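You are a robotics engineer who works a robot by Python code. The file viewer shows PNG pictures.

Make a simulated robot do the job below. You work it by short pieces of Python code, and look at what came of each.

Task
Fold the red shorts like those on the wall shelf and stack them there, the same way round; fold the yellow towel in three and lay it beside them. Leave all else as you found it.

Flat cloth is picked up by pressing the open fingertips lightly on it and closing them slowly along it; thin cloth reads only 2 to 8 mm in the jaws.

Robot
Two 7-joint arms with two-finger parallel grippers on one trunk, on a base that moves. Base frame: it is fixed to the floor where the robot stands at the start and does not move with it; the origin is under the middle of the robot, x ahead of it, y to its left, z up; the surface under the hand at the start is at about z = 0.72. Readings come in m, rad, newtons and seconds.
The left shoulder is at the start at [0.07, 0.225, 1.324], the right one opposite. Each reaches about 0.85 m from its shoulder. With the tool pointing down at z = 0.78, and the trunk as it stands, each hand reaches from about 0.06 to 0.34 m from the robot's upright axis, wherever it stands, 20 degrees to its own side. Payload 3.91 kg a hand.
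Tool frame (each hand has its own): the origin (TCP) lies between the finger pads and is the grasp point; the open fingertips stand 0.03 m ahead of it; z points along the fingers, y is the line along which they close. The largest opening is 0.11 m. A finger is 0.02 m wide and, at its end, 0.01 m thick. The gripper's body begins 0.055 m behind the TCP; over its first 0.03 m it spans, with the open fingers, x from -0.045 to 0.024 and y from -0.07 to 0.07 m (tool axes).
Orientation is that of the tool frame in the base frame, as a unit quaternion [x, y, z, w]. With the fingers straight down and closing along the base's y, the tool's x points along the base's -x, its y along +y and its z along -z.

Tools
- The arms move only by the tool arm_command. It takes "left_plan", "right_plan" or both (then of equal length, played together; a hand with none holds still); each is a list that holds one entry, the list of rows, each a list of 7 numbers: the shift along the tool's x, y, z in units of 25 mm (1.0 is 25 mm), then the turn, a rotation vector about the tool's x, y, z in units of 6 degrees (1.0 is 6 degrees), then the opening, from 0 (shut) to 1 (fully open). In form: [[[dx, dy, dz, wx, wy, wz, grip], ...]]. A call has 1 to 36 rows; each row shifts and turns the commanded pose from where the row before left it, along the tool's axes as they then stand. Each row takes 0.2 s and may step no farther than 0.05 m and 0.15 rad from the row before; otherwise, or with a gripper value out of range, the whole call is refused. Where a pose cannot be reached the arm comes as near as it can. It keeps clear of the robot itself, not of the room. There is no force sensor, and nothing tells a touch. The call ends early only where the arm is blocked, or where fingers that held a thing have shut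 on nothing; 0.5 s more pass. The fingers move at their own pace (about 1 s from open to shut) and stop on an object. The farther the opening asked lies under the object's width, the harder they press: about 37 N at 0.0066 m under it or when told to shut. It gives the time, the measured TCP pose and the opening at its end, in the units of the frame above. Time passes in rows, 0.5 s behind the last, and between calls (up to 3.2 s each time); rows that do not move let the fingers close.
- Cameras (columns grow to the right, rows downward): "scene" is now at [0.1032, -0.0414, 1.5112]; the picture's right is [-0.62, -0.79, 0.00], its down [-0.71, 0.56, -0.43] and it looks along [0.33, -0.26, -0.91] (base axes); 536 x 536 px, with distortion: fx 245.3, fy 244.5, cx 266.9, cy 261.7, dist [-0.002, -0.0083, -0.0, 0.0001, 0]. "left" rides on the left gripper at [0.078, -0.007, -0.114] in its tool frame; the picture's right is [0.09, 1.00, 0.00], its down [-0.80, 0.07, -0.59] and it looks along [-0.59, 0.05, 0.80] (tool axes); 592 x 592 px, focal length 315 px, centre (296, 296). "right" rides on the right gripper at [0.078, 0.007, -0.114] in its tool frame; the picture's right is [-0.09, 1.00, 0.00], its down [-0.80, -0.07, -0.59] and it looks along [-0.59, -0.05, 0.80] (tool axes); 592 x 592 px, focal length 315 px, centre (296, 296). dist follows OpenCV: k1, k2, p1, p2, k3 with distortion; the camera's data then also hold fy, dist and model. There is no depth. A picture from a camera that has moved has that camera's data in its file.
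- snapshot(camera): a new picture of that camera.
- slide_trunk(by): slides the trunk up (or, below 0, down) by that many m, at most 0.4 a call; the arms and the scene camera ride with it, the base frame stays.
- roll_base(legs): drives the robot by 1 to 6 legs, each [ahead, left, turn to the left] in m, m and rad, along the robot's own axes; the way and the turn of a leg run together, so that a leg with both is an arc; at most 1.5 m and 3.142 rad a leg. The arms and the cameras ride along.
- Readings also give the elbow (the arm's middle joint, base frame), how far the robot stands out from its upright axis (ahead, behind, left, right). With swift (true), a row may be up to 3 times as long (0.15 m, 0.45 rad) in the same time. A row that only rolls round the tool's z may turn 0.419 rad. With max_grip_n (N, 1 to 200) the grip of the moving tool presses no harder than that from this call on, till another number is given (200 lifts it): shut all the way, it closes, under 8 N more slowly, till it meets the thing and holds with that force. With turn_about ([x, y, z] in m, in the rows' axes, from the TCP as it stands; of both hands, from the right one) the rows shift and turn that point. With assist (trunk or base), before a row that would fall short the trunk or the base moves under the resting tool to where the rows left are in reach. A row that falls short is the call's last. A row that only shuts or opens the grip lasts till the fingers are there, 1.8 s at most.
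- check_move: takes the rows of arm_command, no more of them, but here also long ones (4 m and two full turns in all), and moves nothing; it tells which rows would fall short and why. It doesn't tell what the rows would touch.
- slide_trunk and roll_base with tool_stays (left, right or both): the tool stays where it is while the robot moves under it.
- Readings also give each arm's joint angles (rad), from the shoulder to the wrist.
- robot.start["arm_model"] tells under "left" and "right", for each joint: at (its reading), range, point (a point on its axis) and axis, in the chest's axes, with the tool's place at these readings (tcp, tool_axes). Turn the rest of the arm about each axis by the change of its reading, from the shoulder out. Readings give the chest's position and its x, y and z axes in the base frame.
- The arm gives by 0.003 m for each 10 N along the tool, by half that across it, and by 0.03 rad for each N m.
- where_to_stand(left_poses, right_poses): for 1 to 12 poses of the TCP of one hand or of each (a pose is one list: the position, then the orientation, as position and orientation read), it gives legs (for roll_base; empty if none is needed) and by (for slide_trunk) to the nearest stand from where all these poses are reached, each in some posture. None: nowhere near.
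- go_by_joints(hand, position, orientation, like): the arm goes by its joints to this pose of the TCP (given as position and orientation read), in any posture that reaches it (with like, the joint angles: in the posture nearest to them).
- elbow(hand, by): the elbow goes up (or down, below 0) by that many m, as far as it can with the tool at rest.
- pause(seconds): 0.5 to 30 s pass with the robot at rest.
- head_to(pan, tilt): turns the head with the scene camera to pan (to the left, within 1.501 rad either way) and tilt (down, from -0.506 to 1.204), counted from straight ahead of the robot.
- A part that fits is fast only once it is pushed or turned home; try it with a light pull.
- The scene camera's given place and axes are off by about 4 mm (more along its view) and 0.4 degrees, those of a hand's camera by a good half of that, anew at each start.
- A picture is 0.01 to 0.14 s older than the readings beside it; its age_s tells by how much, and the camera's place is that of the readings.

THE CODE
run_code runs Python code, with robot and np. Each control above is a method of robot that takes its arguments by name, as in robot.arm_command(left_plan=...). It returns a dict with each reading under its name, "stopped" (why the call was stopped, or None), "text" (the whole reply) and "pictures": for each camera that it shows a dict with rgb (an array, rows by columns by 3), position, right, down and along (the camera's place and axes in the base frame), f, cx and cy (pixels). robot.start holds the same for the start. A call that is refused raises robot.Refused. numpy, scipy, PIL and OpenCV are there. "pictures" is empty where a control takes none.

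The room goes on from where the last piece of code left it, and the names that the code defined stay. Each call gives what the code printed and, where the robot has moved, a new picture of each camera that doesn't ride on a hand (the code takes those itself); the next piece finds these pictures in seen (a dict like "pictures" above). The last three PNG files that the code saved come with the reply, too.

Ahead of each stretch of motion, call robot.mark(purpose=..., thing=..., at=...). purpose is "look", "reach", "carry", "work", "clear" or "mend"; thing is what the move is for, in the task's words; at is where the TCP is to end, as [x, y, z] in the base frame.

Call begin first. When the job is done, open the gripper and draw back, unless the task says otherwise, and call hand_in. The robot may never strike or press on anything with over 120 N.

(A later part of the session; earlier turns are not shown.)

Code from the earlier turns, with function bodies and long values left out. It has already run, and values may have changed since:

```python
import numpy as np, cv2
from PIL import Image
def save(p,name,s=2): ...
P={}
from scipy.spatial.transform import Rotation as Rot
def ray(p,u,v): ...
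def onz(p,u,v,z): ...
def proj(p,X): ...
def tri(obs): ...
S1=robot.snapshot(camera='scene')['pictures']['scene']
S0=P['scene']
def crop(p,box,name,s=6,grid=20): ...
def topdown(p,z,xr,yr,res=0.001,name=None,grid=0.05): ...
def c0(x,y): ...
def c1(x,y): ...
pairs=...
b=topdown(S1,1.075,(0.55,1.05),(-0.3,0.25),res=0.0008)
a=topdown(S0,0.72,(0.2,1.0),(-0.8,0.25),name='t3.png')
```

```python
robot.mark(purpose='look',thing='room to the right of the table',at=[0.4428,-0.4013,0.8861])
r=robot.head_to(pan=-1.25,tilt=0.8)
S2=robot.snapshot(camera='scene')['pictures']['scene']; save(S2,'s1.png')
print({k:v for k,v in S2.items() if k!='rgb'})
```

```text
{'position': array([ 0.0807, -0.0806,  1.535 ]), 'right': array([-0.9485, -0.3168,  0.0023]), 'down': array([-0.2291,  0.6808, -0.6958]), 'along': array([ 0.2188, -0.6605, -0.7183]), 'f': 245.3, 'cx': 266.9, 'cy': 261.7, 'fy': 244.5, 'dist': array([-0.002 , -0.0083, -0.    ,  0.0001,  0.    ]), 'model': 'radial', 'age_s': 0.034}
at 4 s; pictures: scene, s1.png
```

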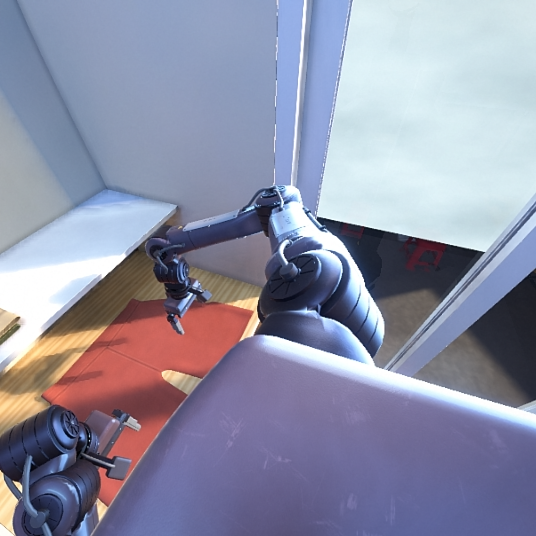

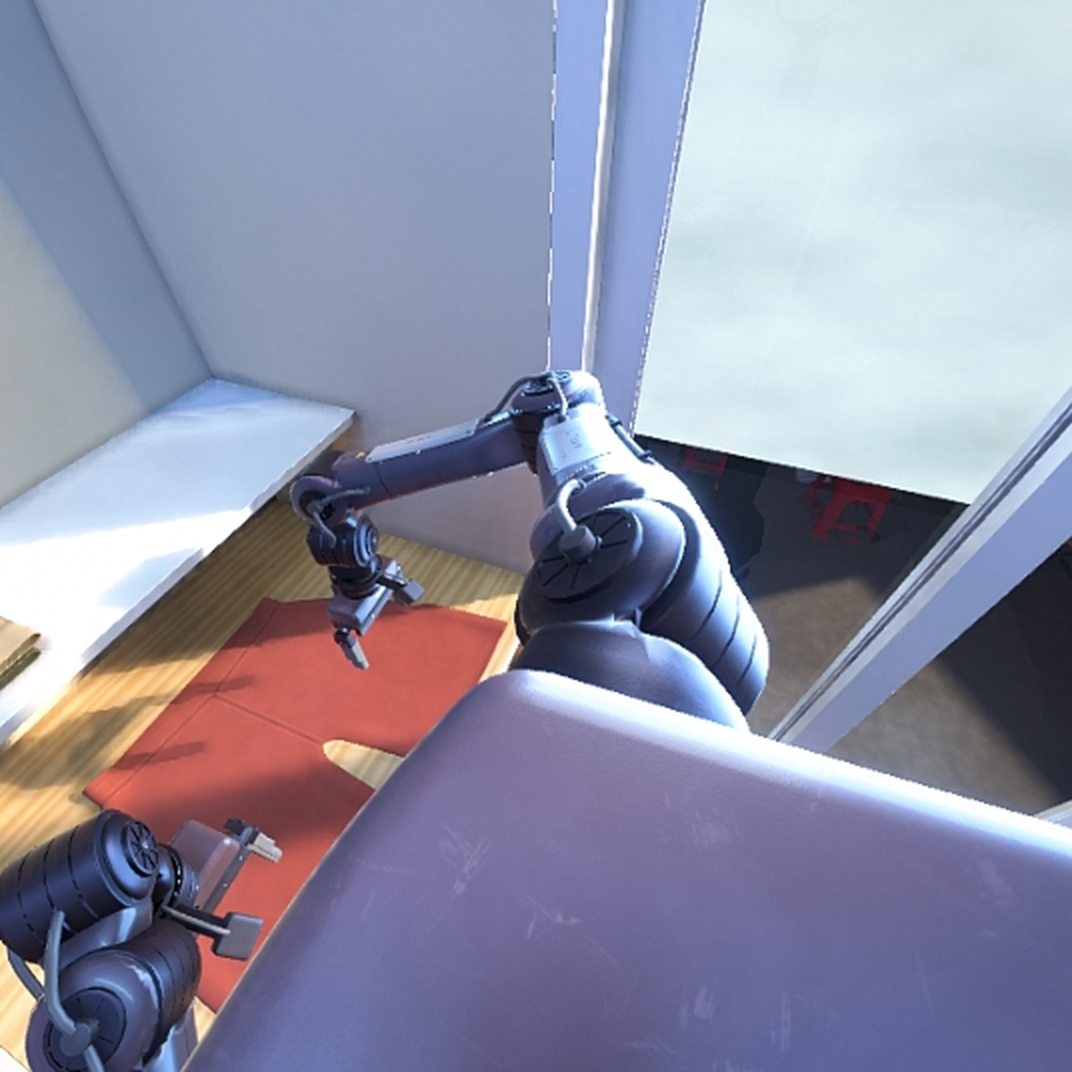

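```python
from scipy.optimize import least_squares
AM=robot.start['arm_model']
def rotm(ax,a):
    x,y,z=ax;c=np.cos(a);s=np.sin(a);C=1-c
    return np.array([[c+x*x*C,x*y*C-z*s,x*z*C+y*s],[y*x*C+z*s,c+y*y*C,y*z*C-x*s],[z*x*C-y*s,z*y*C+x*s,c+z*z*C]])
MD={}
for h in('left','right'):
    m=AM[h]; ax=np.array(m['axis']); ax/=np.linalg.norm(ax,axis=1)[:,None]
    T=np.array(m['tool_axes']).T; U,_,V=np.linalg.svd(T)
    MD[h]=dict(at=np.array(m['at']),ax=ax,pt=np.array(m['point']),tcp=np.array(m['tcp']),T=U@V,rng=np.array(m['range']))
def fk(h,q,chest=(np.zeros(3),np.eye(3))):
    m=MD[h];R=chest[1].copy();t=chest[0].copy();pts=[];axs=[]
    for i in range(7):
        pts.append(R@m['pt'][i]+t);axs.append(R@m['ax'][i])
        Ri=rotm(m['ax'][i],q[i]-m['at'][i]); t=t+R@(m['pt'][i]-Ri@m['pt'][i]); R=R@Ri
    return R@m['tcp']+t,R@m['T'],np.array(pts),np.array(axs)
def chest_of(r): return (np.array(r['chest position']),np.array(r['chest axes']).T)
def chest_at(x,y,th,z): 
    R=rotm((0,0,1),th); return (np.array([x,y,z])+R@np.array([0.0033,-0.0026,0]),R)
st=r
for h in('left','right'):
    p,R,pts,axs=fk(h,st[h+'_joint angles'],chest_of(st)); print(p,st[h+'_position'],Rot.from_matrix(R).as_quat()); print(pts)
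    p,R,pts,axs=fk(h,np.zeros(7)); print('zero',p,R,pts,axs,sep='\n')
# bench
for z in (0.40,0.45):
    print(z,[onz(S1,u/2,v/2,z) for u,v in [(193,426),(75,525),(532,590),(385,640),(440,615),(505,635)]], [onz(P['left'],u/2,v/2,z) for u,v in [(889,68),(884,80),(870,146),(912,0),(1184,112),(930,480)]])
print([onz(P['left'],u/2,v/2,0.25) for u,v in [(474,0),(560,80),(680,96),(836,0)]])
```

```text
[ 0.3706 -0.0325  0.9636] [0.3737, -0.0342, 0.9619] [ 0.0006  1.     -0.0003  0.0007]
[[ 0.07    0.155   1.3236]
 [ 0.07    0.225   1.3236]
 [ 0.0813  0.2206  1.2344]
 [ 0.1221  0.1966  1.0288]
 [ 0.3152  0.0086  1.1236]
 [ 0.3704 -0.0323  1.1536]
 [ 0.3705 -0.0323  1.0986]]
zero
[ 0.0687  0.2259 -0.8501]
[[-1.      0.      0.0033]
 [-0.      1.     -0.0021]
 [-0.0033 -0.0021 -1.    ]]
[[ 0.0658  0.1578  0.0001]
 [ 0.0658  0.2278 -0.0001]
 [ 0.0661  0.2276 -0.0901]
 [ 0.0868  0.2272 -0.3001]
 [ 0.0677  0.2265 -0.5851]
 [ 0.068   0.2264 -0.6601]
 [ 0.0682  0.2263 -0.7151]]
[[ 0.     -1.      0.0021]
 [ 1.      0.      0.0032]
 [-0.0033  0.0021  1.    ]
 [-0.0001 -1.      0.0022]
 [ 1.     -0.0002  0.0032]
 [-0.0001 -1.      0.0021]
 [-0.0033  0.002   1.    ]]
[ 0.4396 -0.3993  0.8881] [0.4428, -0.4013, 0.8862] [ 0.0003  1.     -0.0004 -0.0003]
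[[ 0.07   -0.155   1.3236]
 [ 0.07   -0.225   1.3236]
 [ 0.0995 -0.3073  1.3019]
 [ 0.1855 -0.4913  1.2451]
 [ 0.4444 -0.4152  1.1512]
 [ 0.4397 -0.3992  1.0781]
 [ 0.4397 -0.3992  1.0231]]
zero
[ 0.0685 -0.224  -0.849 ]
[[-1.      0.      0.0031]
 [ 0.      1.     -0.0022]
 [-0.0031 -0.0022 -1.    ]]
[[ 0.0658 -0.1522  0.0007]
 [ 0.0658 -0.2222  0.0009]
 [ 0.0662 -0.2224 -0.0892]
 [ 0.0868 -0.2228 -0.2991]
 [ 0.0677 -0.2233 -0.5841]
 [ 0.0679 -0.2235 -0.659 ]
 [ 0.0681 -0.2237 -0.714 ]]
[[ 0.     -1.      0.0021]
 [-1.     -0.     -0.0033]
 [ 0.0032 -0.0021 -1.    ]
 [-0.     -1.      0.0021]
 [-1.      0.0001 -0.0031]
 [-0.0001 -1.      0.0021]
 [ 0.0031 -0.0022 -1.    ]]
0.4 [array([0.6235, 1.4584, 0.4   ]), array([0.2105, 1.47  , 0.4   ]), array([0.5796, 0.2598, 0.4   ]), array([0.3135, 0.515 , 0.4   ]), array([0.4233, 0.4314, 0.4   ]), array([0.4471, 0.2664, 0.4   ])] [array([0.2371, 0.1991, 0.4   ]), array([0.2449, 0.1978, 0.4   ]), array([0.2897, 0.2017, 0.4   ]), array([0.1954, 0.2022, 0.4   ]), array([0.2436, 0.4607, 0.4   ]), array([0.5968, 0.3837, 0.4   ])]
0.45 [array([0.601 , 1.3945, 0.45  ]), array([0.2064, 1.4056, 0.45  ]), array([0.559 , 0.2494, 0.45  ]), array([0.3048, 0.4933, 0.45  ]), array([0.4097, 0.4133, 0.45  ]), array([0.4325, 0.2557, 0.45  ])] [array([0.2415, 0.1813, 0.45  ]), array([0.2488, 0.1801, 0.45  ]), array([0.2902, 0.1837, 0.45  ]), array([0.2029, 0.1841, 0.45  ]), array([0.2475, 0.4235, 0.45  ]), array([0.5746, 0.3522, 0.45  ])]
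[array([ 0.209 , -0.1636,  0.25  ]), array([ 0.2617, -0.0778,  0.25  ]), array([0.2639, 0.0461, 0.25  ]), array([0.1791, 0.1834, 0.25  ])]
at 4 s; pictures: none, as the robot has not moved
```

```python
TH=np.radians(-2.2)
RR=rotm((0,0,1),TH)   # room axes
def room(p): 
    p=np.atleast_2d(p); return p@RR
# room-frame boxes
print(room([[0.298,0.19,0],[0.264,-0.69,0],[0.9755,0.162,0],[0.6536,0.1795,0],[0.6167,-0.6865,0],[0.944,-0.701,0],[0.24,0.2,0]]))
BOX={'table':([0.29,-0.68,0.66],[0.98,0.20,0.72]),'shelf':([0.64,-0.68,1.025],[0.98,0.205,1.05]),
     'rwall':([-2,-2,0],[2,-0.675,3]),'bwall':([0.97,-2,0],[2,2,3]),'bench':([0.16,0.205,0.0],[0.62,1.5,0.42]),'benchback':([0.58,0.205,0.0],[0.70,1.5,0.85])}
def sdbox(P,b):
    lo,hi=np.array(b[0]),np.array(b[1]); d=np.maximum(lo-P,P-hi)
    return np.linalg.norm(np.maximum(d,0),axis=1)+np.minimum(d.max(1),0)
def spheres(h,q,ch):
    p,R,pts,axs=fk(h,q,ch); S=[]
    for a,b,r_,n in((pts[1],pts[3],0.062,4),(pts[3],pts[4],0.05,5)):
        for t in np.linspace(0,1,n): S.append([*(a+(b-a)*t),r_])
    S.append([*pts[5],0.056]); S.append([*pts[6],0.045])
    sy=-0.007 if h=='left' else 0.007
    for l,r_ in(((-0.01,0.045,-0.085),0.036),((-0.01,-0.045,-0.085),0.036),((0.078,sy,-0.118),0.028)):
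        S.append([*(p+R@np.array(l)),r_])
    return np.array(S),p,R,pts
def clear_env(S,names=None):
    Pm=room(S[:,:3]); return {k:sdbox(Pm,b)-S[:,3] for k,b in BOX.items() if names is None or k in names}
def clear_body(S,ch):
    L=(S[2:,:3]-ch[0])@ch[1]
    return np.minimum(sdbox(L,([-0.15,-0.15,-0.25],[0.14,0.15,0.09])),sdbox(L,([-0.15,-0.1,-1.3],[0.1,0.1,0])))-S[2:,3]
def clear_arms(A,B): return (np.linalg.norm(A[:,None,:3]-B[None,:,:3],axis=2)-A[:,None,3]-B[None,:,3])
R0=np.diag([-1.,1,-1])
def ori(yaw=0,tilt=0,roll=0,flip=False):
    # yaw about z; tilt: fingers lean ahead (about closing axis); roll: fingers lean to the left of the yawed frame
    R=rotm((0,0,1),np.radians(yaw))@rotm((1,0,0),np.radians(roll))@rotm((0,1,0),-np.radians(tilt))@R0
    return R@np.diag([-1.,-1,1]) if flip else R
def perr(h,q,ch,p,R):
    pp,RR_,_,_=fk(h,q,ch); return np.r_[(pp-p),0.2*Rot.from_matrix(RR_@R.T).as_rotvec()]
rng=np.random.default_rng(0)
def ik_all(h,ch,p,R,n=12,q0=None):
    out=[];lo,hi=MD[h]['rng'].T
    for i in range(n):
        q=np.clip(q0,lo+.01,hi-.01) if (q0 is not None and i==0) else lo+(hi-lo)*rng.uniform(.15,.85,7)
        s=least_squares(lambda q:perr(h,q,ch,p,R),q,bounds=(lo,hi),max_nfev=40)
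        if np.linalg.norm(s.fun)<0.001: out.append(s.x)
    return out
def solve2(ch,tg,n=4,marg=0.05,q0=None):
    hs=list(tg); lo=np.concatenate([MD[h]['rng'][:,0] for h in hs])+.05; hi=np.concatenate([MD[h]['rng'][:,1] for h in hs])-.05
    def f(x):
        res=[];SS=[]
        for i,h in enumerate(hs):
            S,p,R,pts=spheres(h,x[7*i:7*i+7],ch);SS.append(S)
            res+=[10*(p-tg[h][0]),2*Rot.from_matrix(R@tg[h][1].T).as_rotvec()]
            for k,v in clear_env(S).items(): res.append(np.minimum(v-(0.02 if k=='table' else marg),0))
            res.append(np.minimum(clear_body(S,ch)-0.03,0))
        if len(hs)==2: res.append(np.minimum(clear_arms(*SS).ravel()-marg,0))
        return np.concatenate(res)
    best=None
    for j in range(n):
        x=np.concatenate([np.array([1.0,0.5,-0.5,1.0,0,-0.5,0])+rng.normal(0,[.3,.3,.6,.3,.4,.5,1.5]) for h in hs]) if (q0 is None or j>0) else q0
        s=least_squares(f,np.clip(x,lo+.01,hi-.01),bounds=(lo,hi),max_nfev=35)
        if best is None or s.cost<best.cost: best=s
        if best.cost<1e-6: break
    x=best.x; info={};SS=[]
    for i,h in enumerate(hs):
        S,p,R,pts=spheres(h,x[7*i:7*i+7],ch);SS.append(S)
        info[h]=dict(err=round(float(np.linalg.norm(perr(h,x[7*i:7*i+7],ch,*tg[h]))),3),**{k:round(float(v.min()),3) for k,v in clear_env(S).items() if v.min()<0.06},body=round(float(clear_body(S,ch).min()),3),elbow=pts[3].round(2))
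    if len(hs)==2: info['arms']=round(float(clear_arms(*SS).min()),3)
    return x,info
import time
t0=time.time()
for (by,hd,cz) in [(-0.2,0,1.15),(-0.28,0,1.2),(-0.25,10,1.15)]:
    ch=chest_at(0.0,by,np.radians(hd),cz); print('stand',by,hd,cz)
    for nm,tg in [('start',{'right':(np.array([0.765,-0.435,0.748]),ori(0,45,0,True)),'left':(np.array([0.335,-0.535,0.748]),ori(-60,35))}),
                  ('end',{'right':(np.array([0.775,-0.10,0.76]),ori(20,50,0,True)),'left':(np.array([0.345,0.04,0.755]),ori(-60,35))})]:
        x,info=solve2(ch,tg); print(nm,x.round(2),info)
print(time.time()-t0)
```

```text
[[ 0.2905  0.2013  0.    ]
 [ 0.2903 -0.6794  0.    ]
 [ 0.9686  0.1993  0.    ]
 [ 0.6462  0.2045  0.    ]
 [ 0.6426 -0.6623  0.    ]
 [ 0.9702 -0.6642  0.    ]
 [ 0.2321  0.2091  0.    ]]
stand -0.2 0 1.15
start [ 1.14  0.43 -1.51  0.76 -0.41 -0.33 -1.49  0.84 -0.35 -1.57  1.14 -0.65
 -0.8   1.38] {'right': {'err': 0.0, 'table': 0.045, 'shelf': 0.05, 'body': 0.111, 'elbow': array([ 0.33, -0.53,  1.04])}, 'left': {'err': 0.001, 'table': 0.052, 'body': 0.001, 'elbow': array([ 0.27, -0.1 ,  0.97])}, 'arms': 0.051}
end [ 1.05 -0.35 -0.67  0.15 -0.06 -0.33 -2.61  0.56  1.55 -1.29  2.17 -0.44
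 -0.04  0.9 ] {'right': {'err': 0.025, 'table': 0.058, 'body': 0.03, 'elbow': array([ 0.32, -0.31,  1.03])}, 'left': {'err': 0.0, 'body': 0.154, 'elbow': array([0.09, 0.32, 1.13])}, 'arms': 0.275}
stand -0.28 0 1.2
start [ 0.98  0.14 -1.16  0.47 -0.26 -0.41 -1.88  0.93 -0.12 -1.78  1.37 -0.55
 -0.72  1.51] {'right': {'err': 0.0, 'table': 0.045, 'body': 0.067, 'elbow': array([ 0.32, -0.53,  1.04])}, 'left': {'err': 0.0, 'table': 0.053, 'body': 0.03, 'elbow': array([ 0.3 , -0.11,  1.02])}, 'arms': 0.05}
end [ 1.01 -0.35 -1.27  0.24 -0.1  -0.28 -2.02  0.42  1.56 -1.27  1.93 -0.34
  0.17  0.75] {'right': {'err': 0.081, 'body': 0.021, 'elbow': array([ 0.31, -0.38,  1.06])}, 'left': {'err': 0.0, 'body': 0.216, 'elbow': array([0.08, 0.24, 1.18])}, 'arms': 0.277}
stand -0.25 10 1.15
start [ 0.78  0.6  -0.88  1.04 -0.38 -0.63 -1.86  0.86 -0.35 -1.65  1.23 -0.69
 -0.74  1.39] {'right': {'err': 0.0, 'table': 0.045, 'rwall': 0.044, 'body': 0.123, 'elbow': array([ 0.32, -0.58,  0.98])}, 'left': {'err': 0.001, 'table': 0.052, 'body': 0.003, 'elbow': array([ 0.26, -0.1 ,  0.97])}, 'arms': 0.047}
end [ 1.07 -0.28 -0.61  0.12 -0.   -0.36 -2.6  -0.04  1.11 -0.3   1.96 -1.03
 -0.08  0.64] {'right': {'err': 0.009, 'table': 0.054, 'body': 0.036, 'elbow': array([ 0.35, -0.32,  1.03])}, 'left': {'err': 0.0, 'body': 0.191, 'elbow': array([-0.  ,  0.25,  1.01])}, 'arms': 0.279}
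7.659905672073364
at 4 s; pictures: none, as the robot has not moved
```

```python
topdown(S2,0.72,(0.2,0.9),(-0.75,0.1),res=0.0008,name='t1.png')
topdown(P['right'],0.72,(0.3,0.75),(-0.7,-0.2),res=0.0008,name='t2.png')
for (by,hd,cz) in [(-0.22,0,1.17),(-0.26,0,1.19),(-0.22,-6,1.15)]:
    ch=chest_at(0.0,by,np.radians(hd),cz); print('stand',by,hd,cz)
    for lo_ in [ori(-90,45,0,True),ori(-90,40,0,False),ori(-50,45,0,True),ori(-50,40,0,False)]:
        tg={'right':(np.array([0.76,-0.435,0.748]),ori(0,45,0,True)),'left':(np.array([0.335,-0.535,0.748]),lo_)}
        x,info=solve2(ch,tg,n=3,marg=0.07); print(x.round(2),info)
```

```text
stand -0.22 0 1.17
[ 1.44 -0.25  2.52  0.76  0.2  -0.09  0.63  0.95 -0.18 -1.7   1.18 -0.53
 -0.24 -2.13] {'right': {'err': 0.0, 'table': 0.045, 'shelf': 0.049, 'body': 0.06, 'elbow': array([ 0.36, -0.38,  1.12])}, 'left': {'err': 0.0, 'table': 0.045, 'body': 0.025, 'elbow': array([ 0.3 , -0.07,  1.  ])}, 'arms': 0.066}
[ 1.1   0.38 -1.49  0.73 -0.37 -0.35 -1.51  1.06 -0.25 -1.79  1.15 -0.58
 -0.21  1.18] {'right': {'err': 0.0, 'table': 0.045, 'shelf': 0.053, 'body': 0.104, 'elbow': array([ 0.33, -0.54,  1.04])}, 'left': {'err': 0.0, 'table': 0.04, 'body': 0.03, 'elbow': array([ 0.32, -0.09,  1.03])}, 'arms': 0.065}
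[ 1.09  0.38 -1.47  0.73 -0.37 -0.35 -1.53  1.08 -0.35 -1.99  1.26 -0.4
 -0.79 -1.27] {'right': {'err': 0.0, 'table': 0.045, 'shelf': 0.054, 'body': 0.103, 'elbow': array([ 0.32, -0.54,  1.04])}, 'left': {'err': 0.0, 'table': 0.045, 'body': 0.023, 'elbow': array([ 0.31, -0.12,  1.03])}, 'arms': 0.066}
[ 1.06  0.38 -1.4   0.73 -0.37 -0.38 -1.6   1.02 -0.35 -1.88  1.22 -0.53
 -0.79  1.83] {'right': {'err': 0.0, 'table': 0.045, 'shelf': 0.055, 'body': 0.102, 'elbow': array([ 0.32, -0.54,  1.04])}, 'left': {'err': 0.0, 'table': 0.047, 'body': 0.018, 'elbow': array([ 0.3 , -0.12,  1.02])}, 'arms': 0.066}
stand -0.26 0 1.19
[ 1.05  0.25 -1.44  0.61 -0.33 -0.38 -1.58  0.83 -0.04 -1.61  1.28 -0.55
 -0.29 -2.28] {'right': {'err': 0.0, 'table': 0.045, 'shelf': 0.055, 'body': 0.085, 'elbow': array([ 0.33, -0.54,  1.05])}, 'left': {'err': 0.0, 'table': 0.045, 'body': 0.03, 'elbow': array([ 0.29, -0.07,  0.99])}, 'arms': 0.064}
[ 1.03  0.25 -1.35  0.61 -0.32 -0.4  -1.66  0.9  -0.09 -1.64  1.25 -0.63
 -0.32  0.96] {'right': {'err': 0.0, 'table': 0.045, 'shelf': 0.057, 'body': 0.084, 'elbow': array([ 0.32, -0.54,  1.04])}, 'left': {'err': 0.0, 'table': 0.04, 'body': 0.03, 'elbow': array([ 0.3 , -0.08,  1.  ])}, 'arms': 0.065}
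[ 1.02  0.25 -1.35  0.61 -0.32 -0.4  -1.67  1.02 -0.2  -2.    1.38 -0.27
 -0.83 -1.42] {'right': {'err': 0.0, 'table': 0.045, 'shelf': 0.057, 'body': 0.084, 'elbow': array([ 0.32, -0.54,  1.04])}, 'left': {'err': 0.0, 'table': 0.045, 'body': 0.03, 'elbow': array([ 0.31, -0.11,  1.03])}, 'arms': 0.065}
[ 0.99  0.25 -1.24  0.62 -0.3  -0.43 -1.77  1.03 -0.23 -1.94  1.35 -0.46
 -0.8   1.82] {'right': {'err': 0.0, 'table': 0.045, 'body': 0.082, 'elbow': array([ 0.32, -0.54,  1.03])}, 'left': {'err': 0.0, 'table': 0.047, 'body': 0.029, 'elbow': array([ 0.31, -0.12,  1.04])}, 'arms': 0.066}
stand -0.22 -6 1.15
[ 1.26  0.17 -1.84  0.57 -0.4  -0.19 -1.25  0.92 -0.04 -1.57  1.33 -0.58
 -0.35 -2.13] {'right': {'err': 0.0, 'table': 0.045, 'shelf': 0.05, 'body': 0.085, 'elbow': array([ 0.32, -0.51,  1.05])}, 'left': {'err': 0.0, 'table': 0.045, 'body': 0.039, 'elbow': array([ 0.33, -0.06,  0.97])}, 'arms': 0.068}
[ 1.42  0.05 -2.52  0.61 -0.26 -0.01 -0.61  0.85 -0.09 -1.45  1.28 -0.73
 -0.45  0.95] {'right': {'err': 0.0, 'table': 0.045, 'shelf': 0.053, 'body': 0.081, 'elbow': array([ 0.34, -0.48,  1.09])}, 'left': {'err': 0.0, 'table': 0.04, 'body': 0.027, 'elbow': array([ 0.31, -0.07,  0.96])}, 'arms': 0.062}
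[ 1.42  0.05 -2.52  0.61 -0.26 -0.01 -0.61  0.04 -0.29 -1.12  1.39  0.5
 -0.84  2.95] {'right': {'err': 0.0, 'table': 0.045, 'shelf': 0.053, 'body': 0.081, 'elbow': array([ 0.34, -0.48,  1.09])}, 'left': {'err': 0.002, 'table': 0.045, 'body': -0.054, 'elbow': array([ 0.1 , -0.11,  0.87])}, 'arms': 0.106}
[ 1.37  0.1  -2.27  0.59 -0.33 -0.06 -0.84  1.   -0.22 -1.75  1.35 -0.59
 -0.9   1.82] {'right': {'err': 0.0, 'table': 0.045, 'shelf': 0.051, 'body': 0.084, 'elbow': array([ 0.33, -0.5 ,  1.08])}, 'left': {'err': 0.0, 'table': 0.047, 'body': 0.028, 'elbow': array([ 0.32, -0.11,  0.99])}, 'arms': 0.07}
at 4 s; pictures: t1.png, t2.png
```

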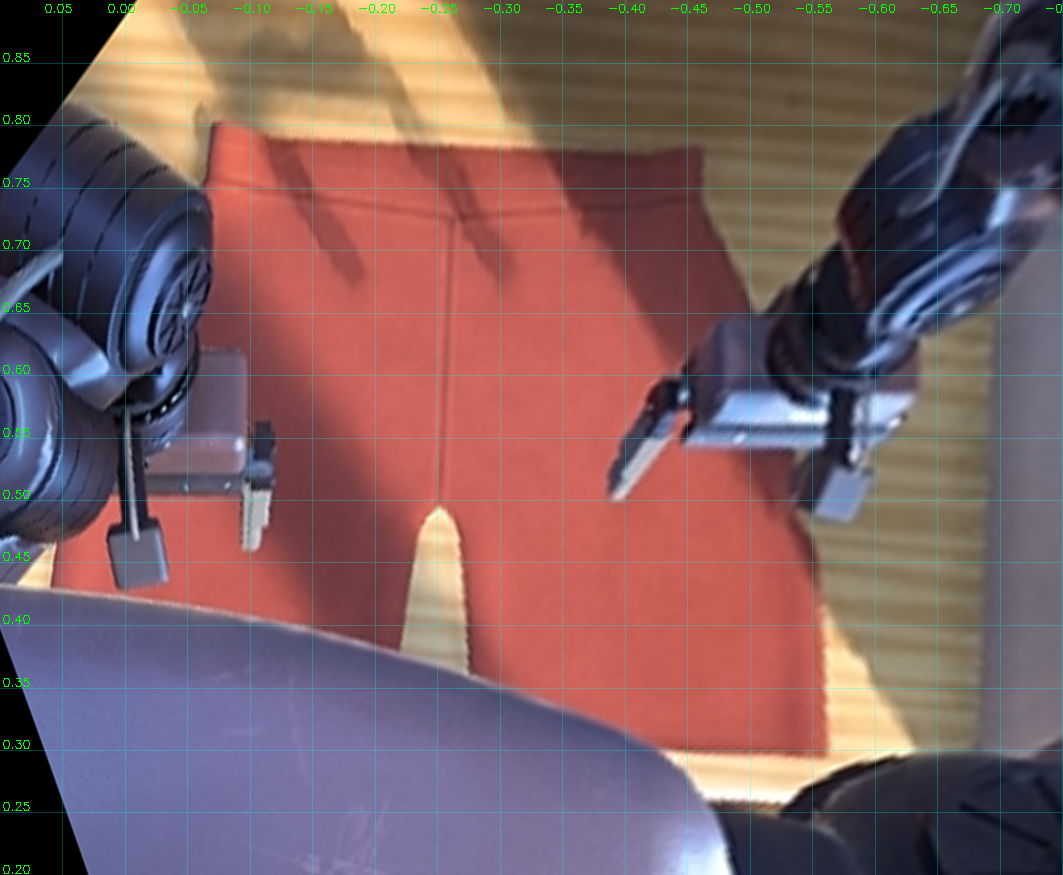

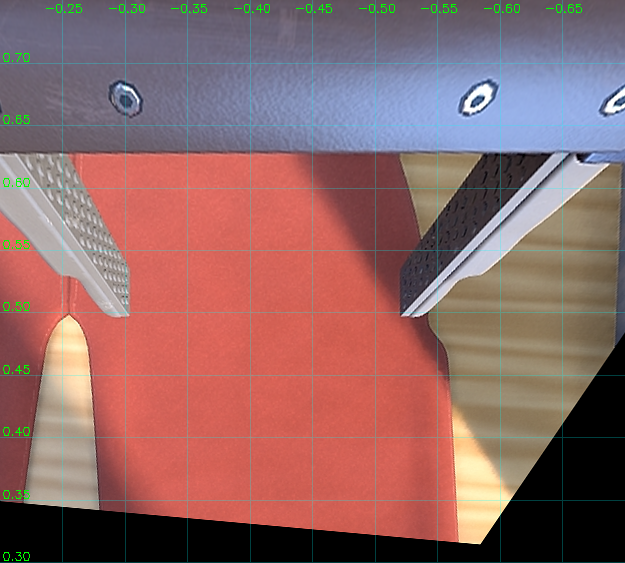

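```python
def tcp_for(tip,R,h=0.0):
    # TCP so that the lowest fingertip edge is at 'tip'
    z=R[:,2]; x=R[:,0]; s=1 if x[2]<0 else -1
    lean=min(1,abs(x[2])/0.15)
    return np.array(tip)-0.03*z-s*0.01*x*lean+np.array([0,0,h])
for (bx,by,hd,cz) in [(0,-0.18,0,1.14),(0,-0.20,0,1.12),(0,-0.18,0,1.17),(0.02,-0.2,0,1.15)]:
    ch=chest_at(bx,by,np.radians(hd),cz); print('stand',bx,by,hd,cz)
    Rr=ori(5,45,0,True)
    for Rl in [ori(-55,40),ori(-70,40)]:
        tg={'right':(tcp_for([0.758,-0.43,0.72],Rr),Rr),'left':(tcp_for([0.325,-0.542,0.72],Rl),Rl)}
        x,info=solve2(ch,tg,n=3,marg=0.05); print(' start',x.round(2),info)
    Rr=ori(10,52,0,True); Rl=ori(30,0,-20)
    tg={'right':(tcp_for([0.768,-0.135,0.735],Rr),Rr),'left':(tcp_for([0.375,0.015,0.735],Rl),Rl)}
    x,info=solve2(ch,tg,n=3,marg=0.05); print(' end',x.round(2),info)
```

```text
stand 0 -0.18 0 1.14
 start [ 0.99  0.56 -1.19  0.94 -0.45 -0.38 -1.77  0.73 -0.35 -1.58  1.2  -0.41
 -0.93  1.24] {'right': {'err': 0.0, 'table': 0.045, 'body': 0.123, 'elbow': array([ 0.29, -0.55,  1.  ])}, 'left': {'err': 0.002, 'table': 0.051, 'body': -0.013, 'elbow': array([ 0.25, -0.08,  0.94])}, 'arms': 0.05}
 start [ 1.05  0.57 -1.31  0.95 -0.44 -0.35 -1.68  0.97 -0.35 -1.7   1.18 -0.59
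 -0.6   1.4 ] {'right': {'err': 0.0, 'table': 0.045, 'body': 0.126, 'elbow': array([ 0.3 , -0.55,  1.02])}, 'left': {'err': 0.0, 'table': 0.042, 'body': 0.014, 'elbow': array([ 0.29, -0.08,  0.98])}, 'arms': 0.065}
 end [ 1.15 -0.08 -1.59  0.57 -0.28 -0.48 -1.49 -0.19  0.1  -0.16  2.15  1.19
 -1.92 -0.42] {'right': {'err': 0.0, 'table': 0.05, 'body': 0.054, 'elbow': array([ 0.34, -0.36,  1.02])}, 'left': {'err': 0.0, 'body': 0.03, 'elbow': array([0.03, 0.07, 0.84])}, 'arms': 0.192}
stand 0 -0.2 0 1.12
 start [ 1.15  0.58 -1.46  1.01 -0.47 -0.36 -1.53  1.01 -0.35 -1.72  1.3  -0.66
 -0.83  1.74] {'right': {'err': 0.0, 'table': 0.045, 'shelf': 0.059, 'rwall': 0.053, 'body': 0.129, 'elbow': array([ 0.31, -0.57,  1.02])}, 'left': {'err': 0.0, 'table': 0.052, 'body': 0.018, 'elbow': array([ 0.3 , -0.1 ,  0.97])}, 'arms': 0.065}
 start [ 1.53  0.46 -2.27  1.04 -0.29 -0.17 -0.92  1.1  -0.3  -1.75  1.31 -0.64
 -0.57  1.59] {'right': {'err': 0.0, 'table': 0.045, 'shelf': 0.053, 'body': 0.125, 'elbow': array([ 0.34, -0.55,  1.1 ])}, 'left': {'err': 0.0, 'table': 0.042, 'body': 0.03, 'elbow': array([ 0.32, -0.08,  0.99])}, 'arms': 0.109}
 end [ 1.1  -0.1  -1.37  0.58 -0.25 -0.57 -1.72 -0.21  0.02 -0.03  2.2   0.94
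 -1.96 -0.31] {'right': {'err': 0.0, 'table': 0.05, 'body': 0.049, 'elbow': array([ 0.34, -0.37,  0.99])}, 'left': {'err': 0.0, 'body': 0.02, 'elbow': array([0.03, 0.03, 0.82])}, 'arms': 0.192}
stand 0 -0.18 0 1.17
 start [ 1.06  0.52 -1.43  0.85 -0.37 -0.28 -1.63  0.68 -0.35 -1.61  1.13 -0.3
 -0.88  1.14] {'right': {'err': 0.0, 'table': 0.045, 'body': 0.12, 'elbow': array([ 0.31, -0.54,  1.04])}, 'left': {'err': 0.002, 'table': 0.051, 'body': -0.021, 'elbow': array([ 0.24, -0.08,  0.96])}, 'arms': 0.074}
 start [ 0.92  0.5  -1.11  0.84 -0.4  -0.36 -1.89  0.89 -0.35 -1.71  1.11 -0.51
 -0.59  1.28] {'right': {'err': 0.0, 'table': 0.045, 'body': 0.112, 'elbow': array([ 0.29, -0.53,  1.01])}, 'left': {'err': 0.001, 'table': 0.042, 'body': 0.005, 'elbow': array([ 0.28, -0.08,  0.99])}, 'arms': 0.05}
 end [ 1.05 -0.17 -1.4   0.38 -0.16 -0.43 -1.76 -0.17  0.09 -0.18  2.04  1.41
 -1.89 -0.64] {'right': {'err': 0.0, 'table': 0.05, 'body': 0.037, 'elbow': array([ 0.32, -0.33,  1.03])}, 'left': {'err': 0.0, 'body': 0.03, 'elbow': array([0.04, 0.07, 0.87])}, 'arms': 0.192}
stand 0.02 -0.2 0 1.15
 start [ 0.93  0.58 -1.17  1.05 -0.42 -0.46 -1.77  0.93 -0.35 -1.78  1.28 -0.55
 -0.86  1.66] {'right': {'err': 0.0, 'table': 0.045, 'rwall': 0.05, 'body': 0.123, 'elbow': array([ 0.3 , -0.58,  1.  ])}, 'left': {'err': 0.0, 'table': 0.052, 'body': 0.01, 'elbow': array([ 0.31, -0.1 ,  0.98])}, 'arms': 0.065}
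 start [ 0.88  0.57 -1.07  1.05 -0.43 -0.48 -1.84  1.14 -0.35 -1.91  1.29 -0.54
 -0.54  1.68] {'right': {'err': 0.0, 'table': 0.045, 'rwall': 0.053, 'body': 0.12, 'elbow': array([ 0.3 , -0.57,  0.99])}, 'left': {'err': 0.0, 'table': 0.042, 'body': 0.029, 'elbow': array([ 0.34, -0.1 ,  1.03])}, 'arms': 0.066}
 end [ 1.11 -0.08 -1.57  0.63 -0.25 -0.56 -1.51 -0.26  0.08 -0.09  2.17  1.24
 -1.92 -0.54] {'right': {'err': 0.0, 'table': 0.05, 'body': 0.051, 'elbow': array([ 0.36, -0.38,  1.02])}, 'left': {'err': 0.0, 'body': 0.03, 'elbow': array([0.03, 0.05, 0.86])}, 'arms': 0.192}
at 4 s; pictures: none, as the robot has not moved
```

```python
from scipy.interpolate import PchipInterpolator, CubicSpline
from scipy.spatial.transform import Slerp, RotationSpline
CMD={}
def pose(r,h): return np.array(r[h+'_position']),Rot.from_quat(r[h+'_orientation']).as_matrix()
GR={'left':1.0,'right':1.0}
def sync(r,hs=('left','right')):
    global st
    st=r
    for h in hs: CMD[h]=pose(r,h)
def brief(r):
    print('t',r['time'],'stopped',r['stopped'],'base',r['robot x, y, heading'],'chest z',r['chest position'][2],'out',r['stands out'])
    for h in('left','right'):
        p,R=pose(r,h); print(' ',h,p,'z',R[:,2].round(2),'y',R[:,1].round(2),'w',r[h+'_grip_width'],'q',np.round(r[h+'_joint angles'],2),'el',r[h+'_elbow'],('err %s'%((p-CMD[h][0])*1000).round(1)) if h in CMD else '')
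def margins(r):
    ch=chest_of(r);SS=[]
    for h in('left','right'):
        S=spheres(h,r[h+'_joint angles'],ch)[0];SS.append(S)
        print('  clear',h,{k:round(float(v.min()),3) for k,v in clear_env(S).items() if v.min()<0.15})
    print('  arms',round(float(clear_arms(*SS).min()),3))
def to_rows(h,seq,start=None):
    p,R=start or CMD[h]; rows=[]
    for pp,RR_,g in seq:
        d=R.T@(pp-p)/0.025; w=Rot.from_matrix(R.T@RR_).as_rotvec()/np.radians(6)
        rows.append([float(v) for v in (*d,*w,np.clip(g,0,1))]); p,R=pp,RR_
    return rows
def path(h,keys,start=None,g0=None,ease=True):
    # keys: (row index, p, R, grip); smooth through them
    p0,Ra=start or CMD[h]; g0=GR[h] if g0 is None else g0
    ts=np.array([0]+[k[0] for k in keys],float); Ps=np.array([p0]+[k[1] for k in keys]); Rs=[Ra]+[k[2] for k in keys]; gs=[g0]+[k[3] for k in keys]
    n=int(ts[-1]); tt=np.arange(1,n+1,dtype=float)
    if ease:
        u=tt/n; tt=n*(u-0.35*np.sin(2*np.pi*u)/(2*np.pi))
    tt=np.clip(tt,0,ts[-1])
    Pi=PchipInterpolator(ts,Ps)(tt); Ri=Slerp(ts,Rot.from_matrix(np.array(Rs)))(tt).as_matrix(); gi=np.interp(tt,ts,gs)
    return [(Pi[i],Ri[i],float(gi[i])) for i in range(n)]
def plans(**seqs):
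    n=max(len(s) for s in seqs.values()); out={}
    for h,s in seqs.items():
        s=list(s)+[s[-1]]*(n-len(s)); rows=to_rows(h,s); a=np.array(rows)
        ms=np.linalg.norm(a[:,:3],axis=1).max()*0.025; mr=np.linalg.norm(a[:,3:6],axis=1).max()*np.radians(6)
        if ms>0.05 or mr>0.15: print('!! step',h,ms,mr)
        out[h+'_plan']=[rows]
    return out
def check(**seqs):
    r=robot.check_move(**plans(**seqs)); print(r['text'][:900]); return r
def run(extra={},**seqs):
    global st
    r=robot.arm_command(**plans(**seqs),**extra); st=r
    for h,s in seqs.items(): CMD[h]=(s[-1][0].copy(),s[-1][1].copy()); GR[h]=s[-1][2]
    brief(r)
    if r['stopped']: print(r['text'][-700:]); sync(r,list(seqs))
    return r
def snap(c,name=None,s=1.7):
    p=robot.snapshot(camera=c)['pictures'][c]
    if name: save(p,name,s)
    return p
robot.mark(purpose='reach',thing='red shorts',at=[0.374,-0.034,0.79])
r=robot.head_to(pan=-0.1,tilt=1.0)
r=robot.slide_trunk(by=-0.17,tool_stays='right'); sync(r); brief(r); margins(r)
S3=snap('scene','s1.png',2); L3=snap('left')
```

```text
t 9.1 stopped None base [0.0009, -0.0002, -0.003] chest z 1.1529 out [0.49, 0.26, 0.29, 0.58]
  left [ 0.3737 -0.0338  0.7925] z [-0.  0. -1.] y [0. 1. 0.] w 0.1099 q [ 0.13 -0.05 -0.75  1.85  0.13 -1.98  0.64] el [0.123, 0.196, 0.858] err [0. 0. 0.]
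  right [ 0.4427 -0.4007  0.8867] z [-0.  0. -1.] y [0. 1. 0.] w 0.1099 q [ 1.91  1.26 -1.98  1.76 -1.47  0.08  2.05] el [0.175, -0.505, 1.181] err [0. 0. 0.]
  clear left {'table': 0.123}
  clear right {'shelf': 0.132, 'rwall': 0.115}
  arms 0.229
at 9 s; pictures: scene, s1.png
```

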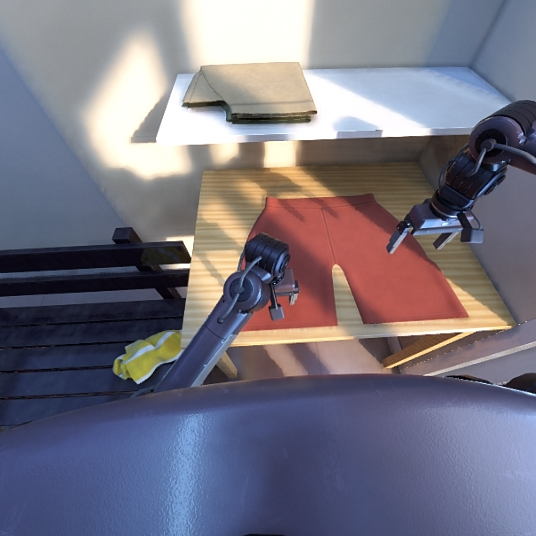

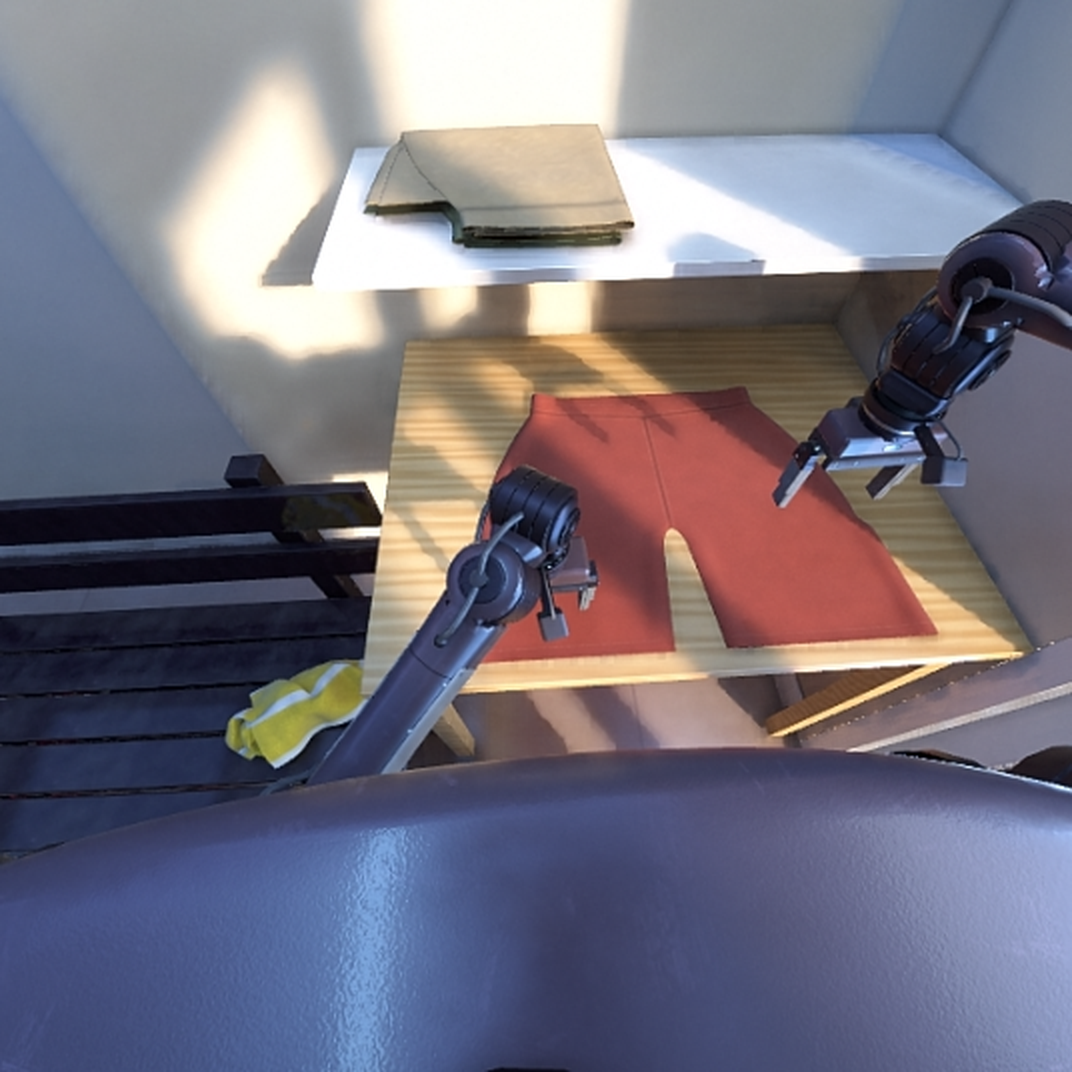

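```python
crop(S3,(150,50,330,150),'c0.png',7)
topdown(S3,0.72,(0.2,1.0),(-0.75,0.25),res=0.001,name='t1.png')
print({k:v for k,v in S3.items() if k!='rgb'})
BY=-0.21
off=np.array([0,-BY,0])
Rr=ori(3,46,0,True); Rl=ori(-62,40)
pr=tcp_for([0.75,-0.43,0.765],Rr)+off; pl=tcp_for([0.32,-0.535,0.765],Rl)+off
print(pr,pl)
# right: roll by -180 deg about the tool's z on the way
def rolled(R,a): return R@rotm((0,0,1),np.radians(a))
for sgn in (1,-1):
    keys=[(8,np.array([0.50,-0.33,0.88]),rolled(ori(1,18),sgn*55),0.9),(17,np.array([0.60,-0.26,0.84]),rolled(ori(2,38),sgn*115),0.8),(28,pr,Rr,0.72)]
    sr=path('right',keys,ease=False); print(sgn); check(right=sr)
```

```text
{'position': array([ 0.1243, -0.0096,  1.3493]), 'right': array([-0.0986, -0.9951, -0.0017]), 'down': array([-0.8384,  0.084 , -0.5386]), 'along': array([ 0.5361, -0.0517, -0.8426]), 'f': 245.3, 'cx': 266.9, 'cy': 261.7, 'fy': 244.5, 'dist': array([-0.002 , -0.0083, -0.    ,  0.0001,  0.    ]), 'model': 'radial', 'age_s': 0.033}
[ 0.7354 -0.2208  0.793 ] [ 0.3145 -0.3147  0.7944]
1
right hand would fall short: row 8, 9, 10, 11, 12, 13, 14, 15, 16, 17, 18, 19, 20, 21, 22, 23, 24, 25, 27 (row 8: joint 7 at its end (1 is at the shoulder); short by 0.01 m and 0.105 rad; another posture of the arm reaches the last pose; with assist the robot looks for a place from which the rows are in reach)
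-1
every row is in reach
at 9 s; pictures: scene, c0.png, t1.png
```

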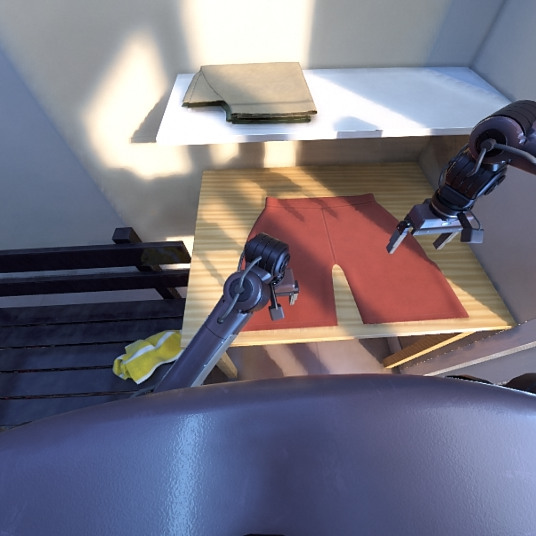

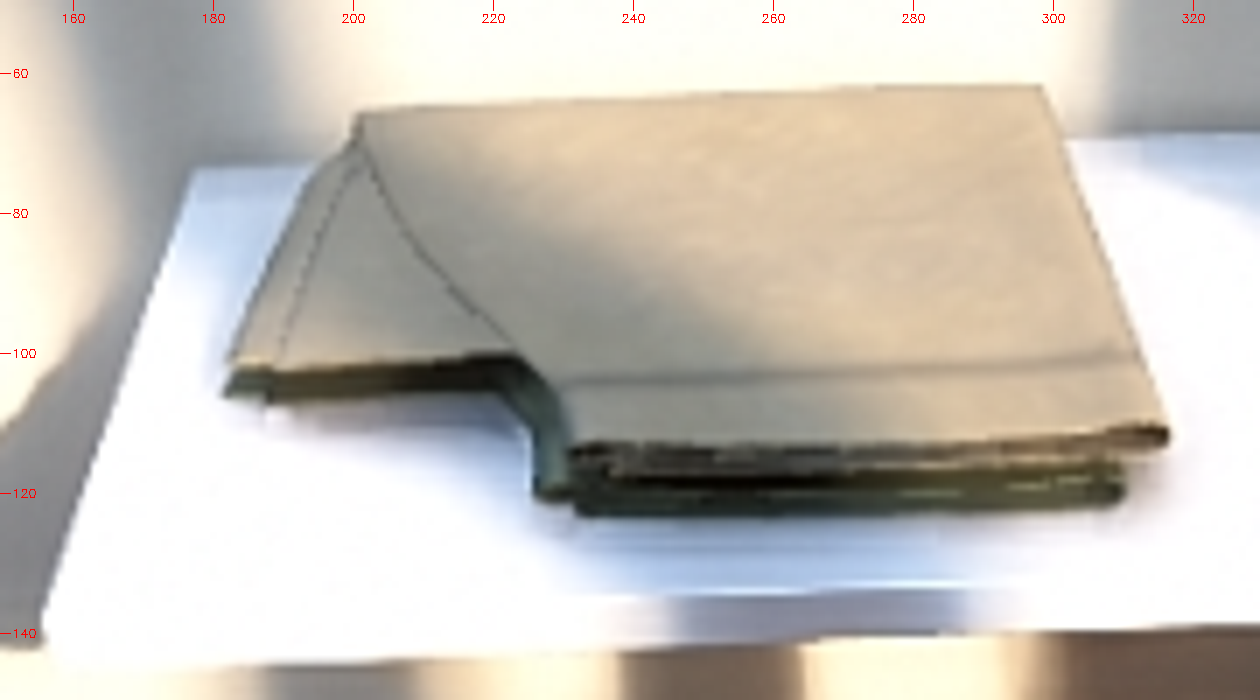

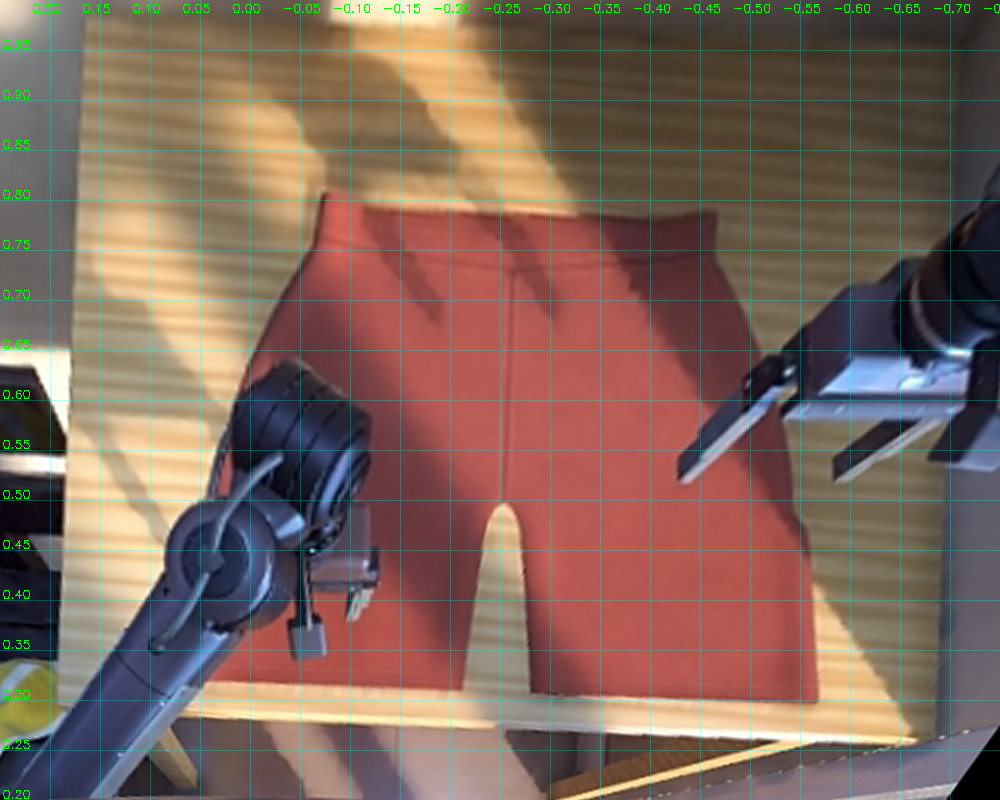

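```python
def c3(x,y): return (S3,150+x/7-.5,50+y/7-.5)
ext={'shelf FL':c3(42,632),'shelf BL':c3(194,168),'stack BL':c3(358,114),'stack BR':c3(1044,85),'stack FR':c3(1170,427),'waist L':c3(572,443),'hem L':c3(228,358),'hem L2':c3(278,364)}
for k in ext: print(k,tri(list(pairs[k])+[ext[k]]))
print('crotch',tri([(S3,671/2,528/2),(S1,794/2,675/2),(S0,496/2,491/2),(S2,322/2,747/2)]))
keys=[(8,np.array([0.50,-0.33,0.88]),rolled(ori(1,18),-55),0.9),(17,np.array([0.60,-0.26,0.84]),rolled(ori(2,38),-115),0.8),(28,pr,Rr,0.72)]
sr=path('right',keys,ease=False)
sl=path('left',[(12,np.array([0.37,-0.07,0.80]),ori(-25,15),0.9),(22,np.array([0.34,-0.20,0.80]),ori(-50,33),0.8),(31,pl,Rl,0.72)],ease=False)
r=check(right=sr,left=sl); print(r.keys())
```

```text
shelf FL (array([0.6662, 0.1843, 1.0397]), [0.0006784624735875665, 0.001603134504833805, 0.0009342477760918676])
shelf BL (array([0.9963, 0.1685, 1.0453]), [0.002006728253834226, 0.001635452874712449, 0.0006713282754367914])
stack BL (array([0.9713, 0.0935, 1.0695]), [0.0025576799278905463, 0.0018912431811395393, 0.0007948973337132162])
stack BR (array([ 0.9506, -0.1791,  1.0773]), [0.0031221330425960357, 0.003190918092767943, 0.000920572830245015])
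stack FR (array([ 0.682 , -0.1751,  1.0746]), [0.0034016645714212103, 0.002776287256825459, 0.0008352697173037701])
waist L (array([0.6899, 0.0117, 1.0757]), [0.0011967631759698342, 0.000970869343622606, 0.0011408907042696236])
hem L (array([0.7672, 0.1294, 1.0702]), [0.002225387223493897, 0.0035113941740408765, 0.0029423205256272423])
hem L2 (array([0.7514, 0.11  , 1.0759]), [0.0045164227451987594, 0.004000177204199002, 0.0021981099019412016])
crotch (array([ 0.4802, -0.2451,  0.7459]), [0.0012814036136328056, 0.0035138160045302333, 0.006808921452439905, 0.0037663883042873118])
every row is in reach
dict_keys(['stopped', 'text', 'every row is in reach', 'pictures'])
at 9 s; pictures: scene
```

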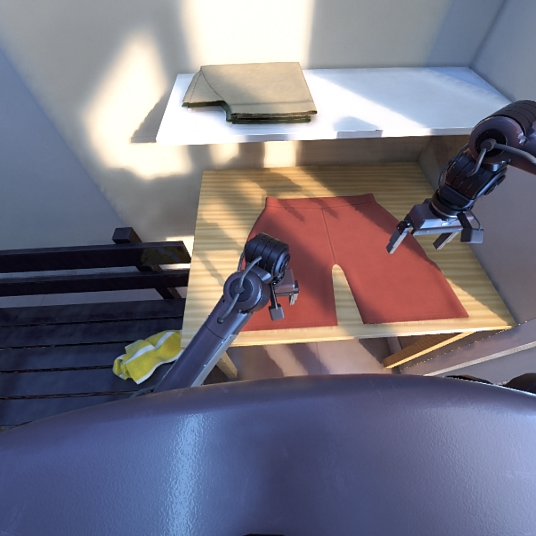

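```python
BOX['shelf']=([0.65,-0.68,1.018],[0.99,0.21,1.045]); BOX['bwall']=([0.98,-2,0],[2,2,3])
robot.mark(purpose='reach',thing='red shorts',at=[0.735,-0.43,0.793])
r=run(right=sr,left=sl); margins(r)
R4=snap('right','r.png'); L4=snap('left','l.png'); S4=snap('scene')
```

```text
t 18.3 stopped None base [0.0009, -0.0002, -0.003] chest z 1.1536 out [0.77, 0.26, 0.29, 0.44]
  left [ 0.3145 -0.3137  0.7953] z [ 0.3  -0.56 -0.77] y [0.88 0.47 0.  ] w 0.0799 q [ 0.68 -0.2  -1.43  1.46 -0.57 -0.99  1.14] el [0.254, 0.146, 0.929] err [-0.   1.   0.9]
  right [ 0.7348 -0.2207  0.7942] z [ 0.72  0.04 -0.69] y [ 0.05 -1.   -0.  ] w 0.081 q [ 1.54  0.53 -2.15  1.17 -0.35 -0.3  -0.95] el [0.336, -0.363, 1.134] err [-0.6  0.1  1.2]
  clear left {'table': 0.096}
  clear right {'table': 0.092, 'shelf': 0.044}
  arms 0.11
at 18 s; pictures: scene, r.png, l.png
```

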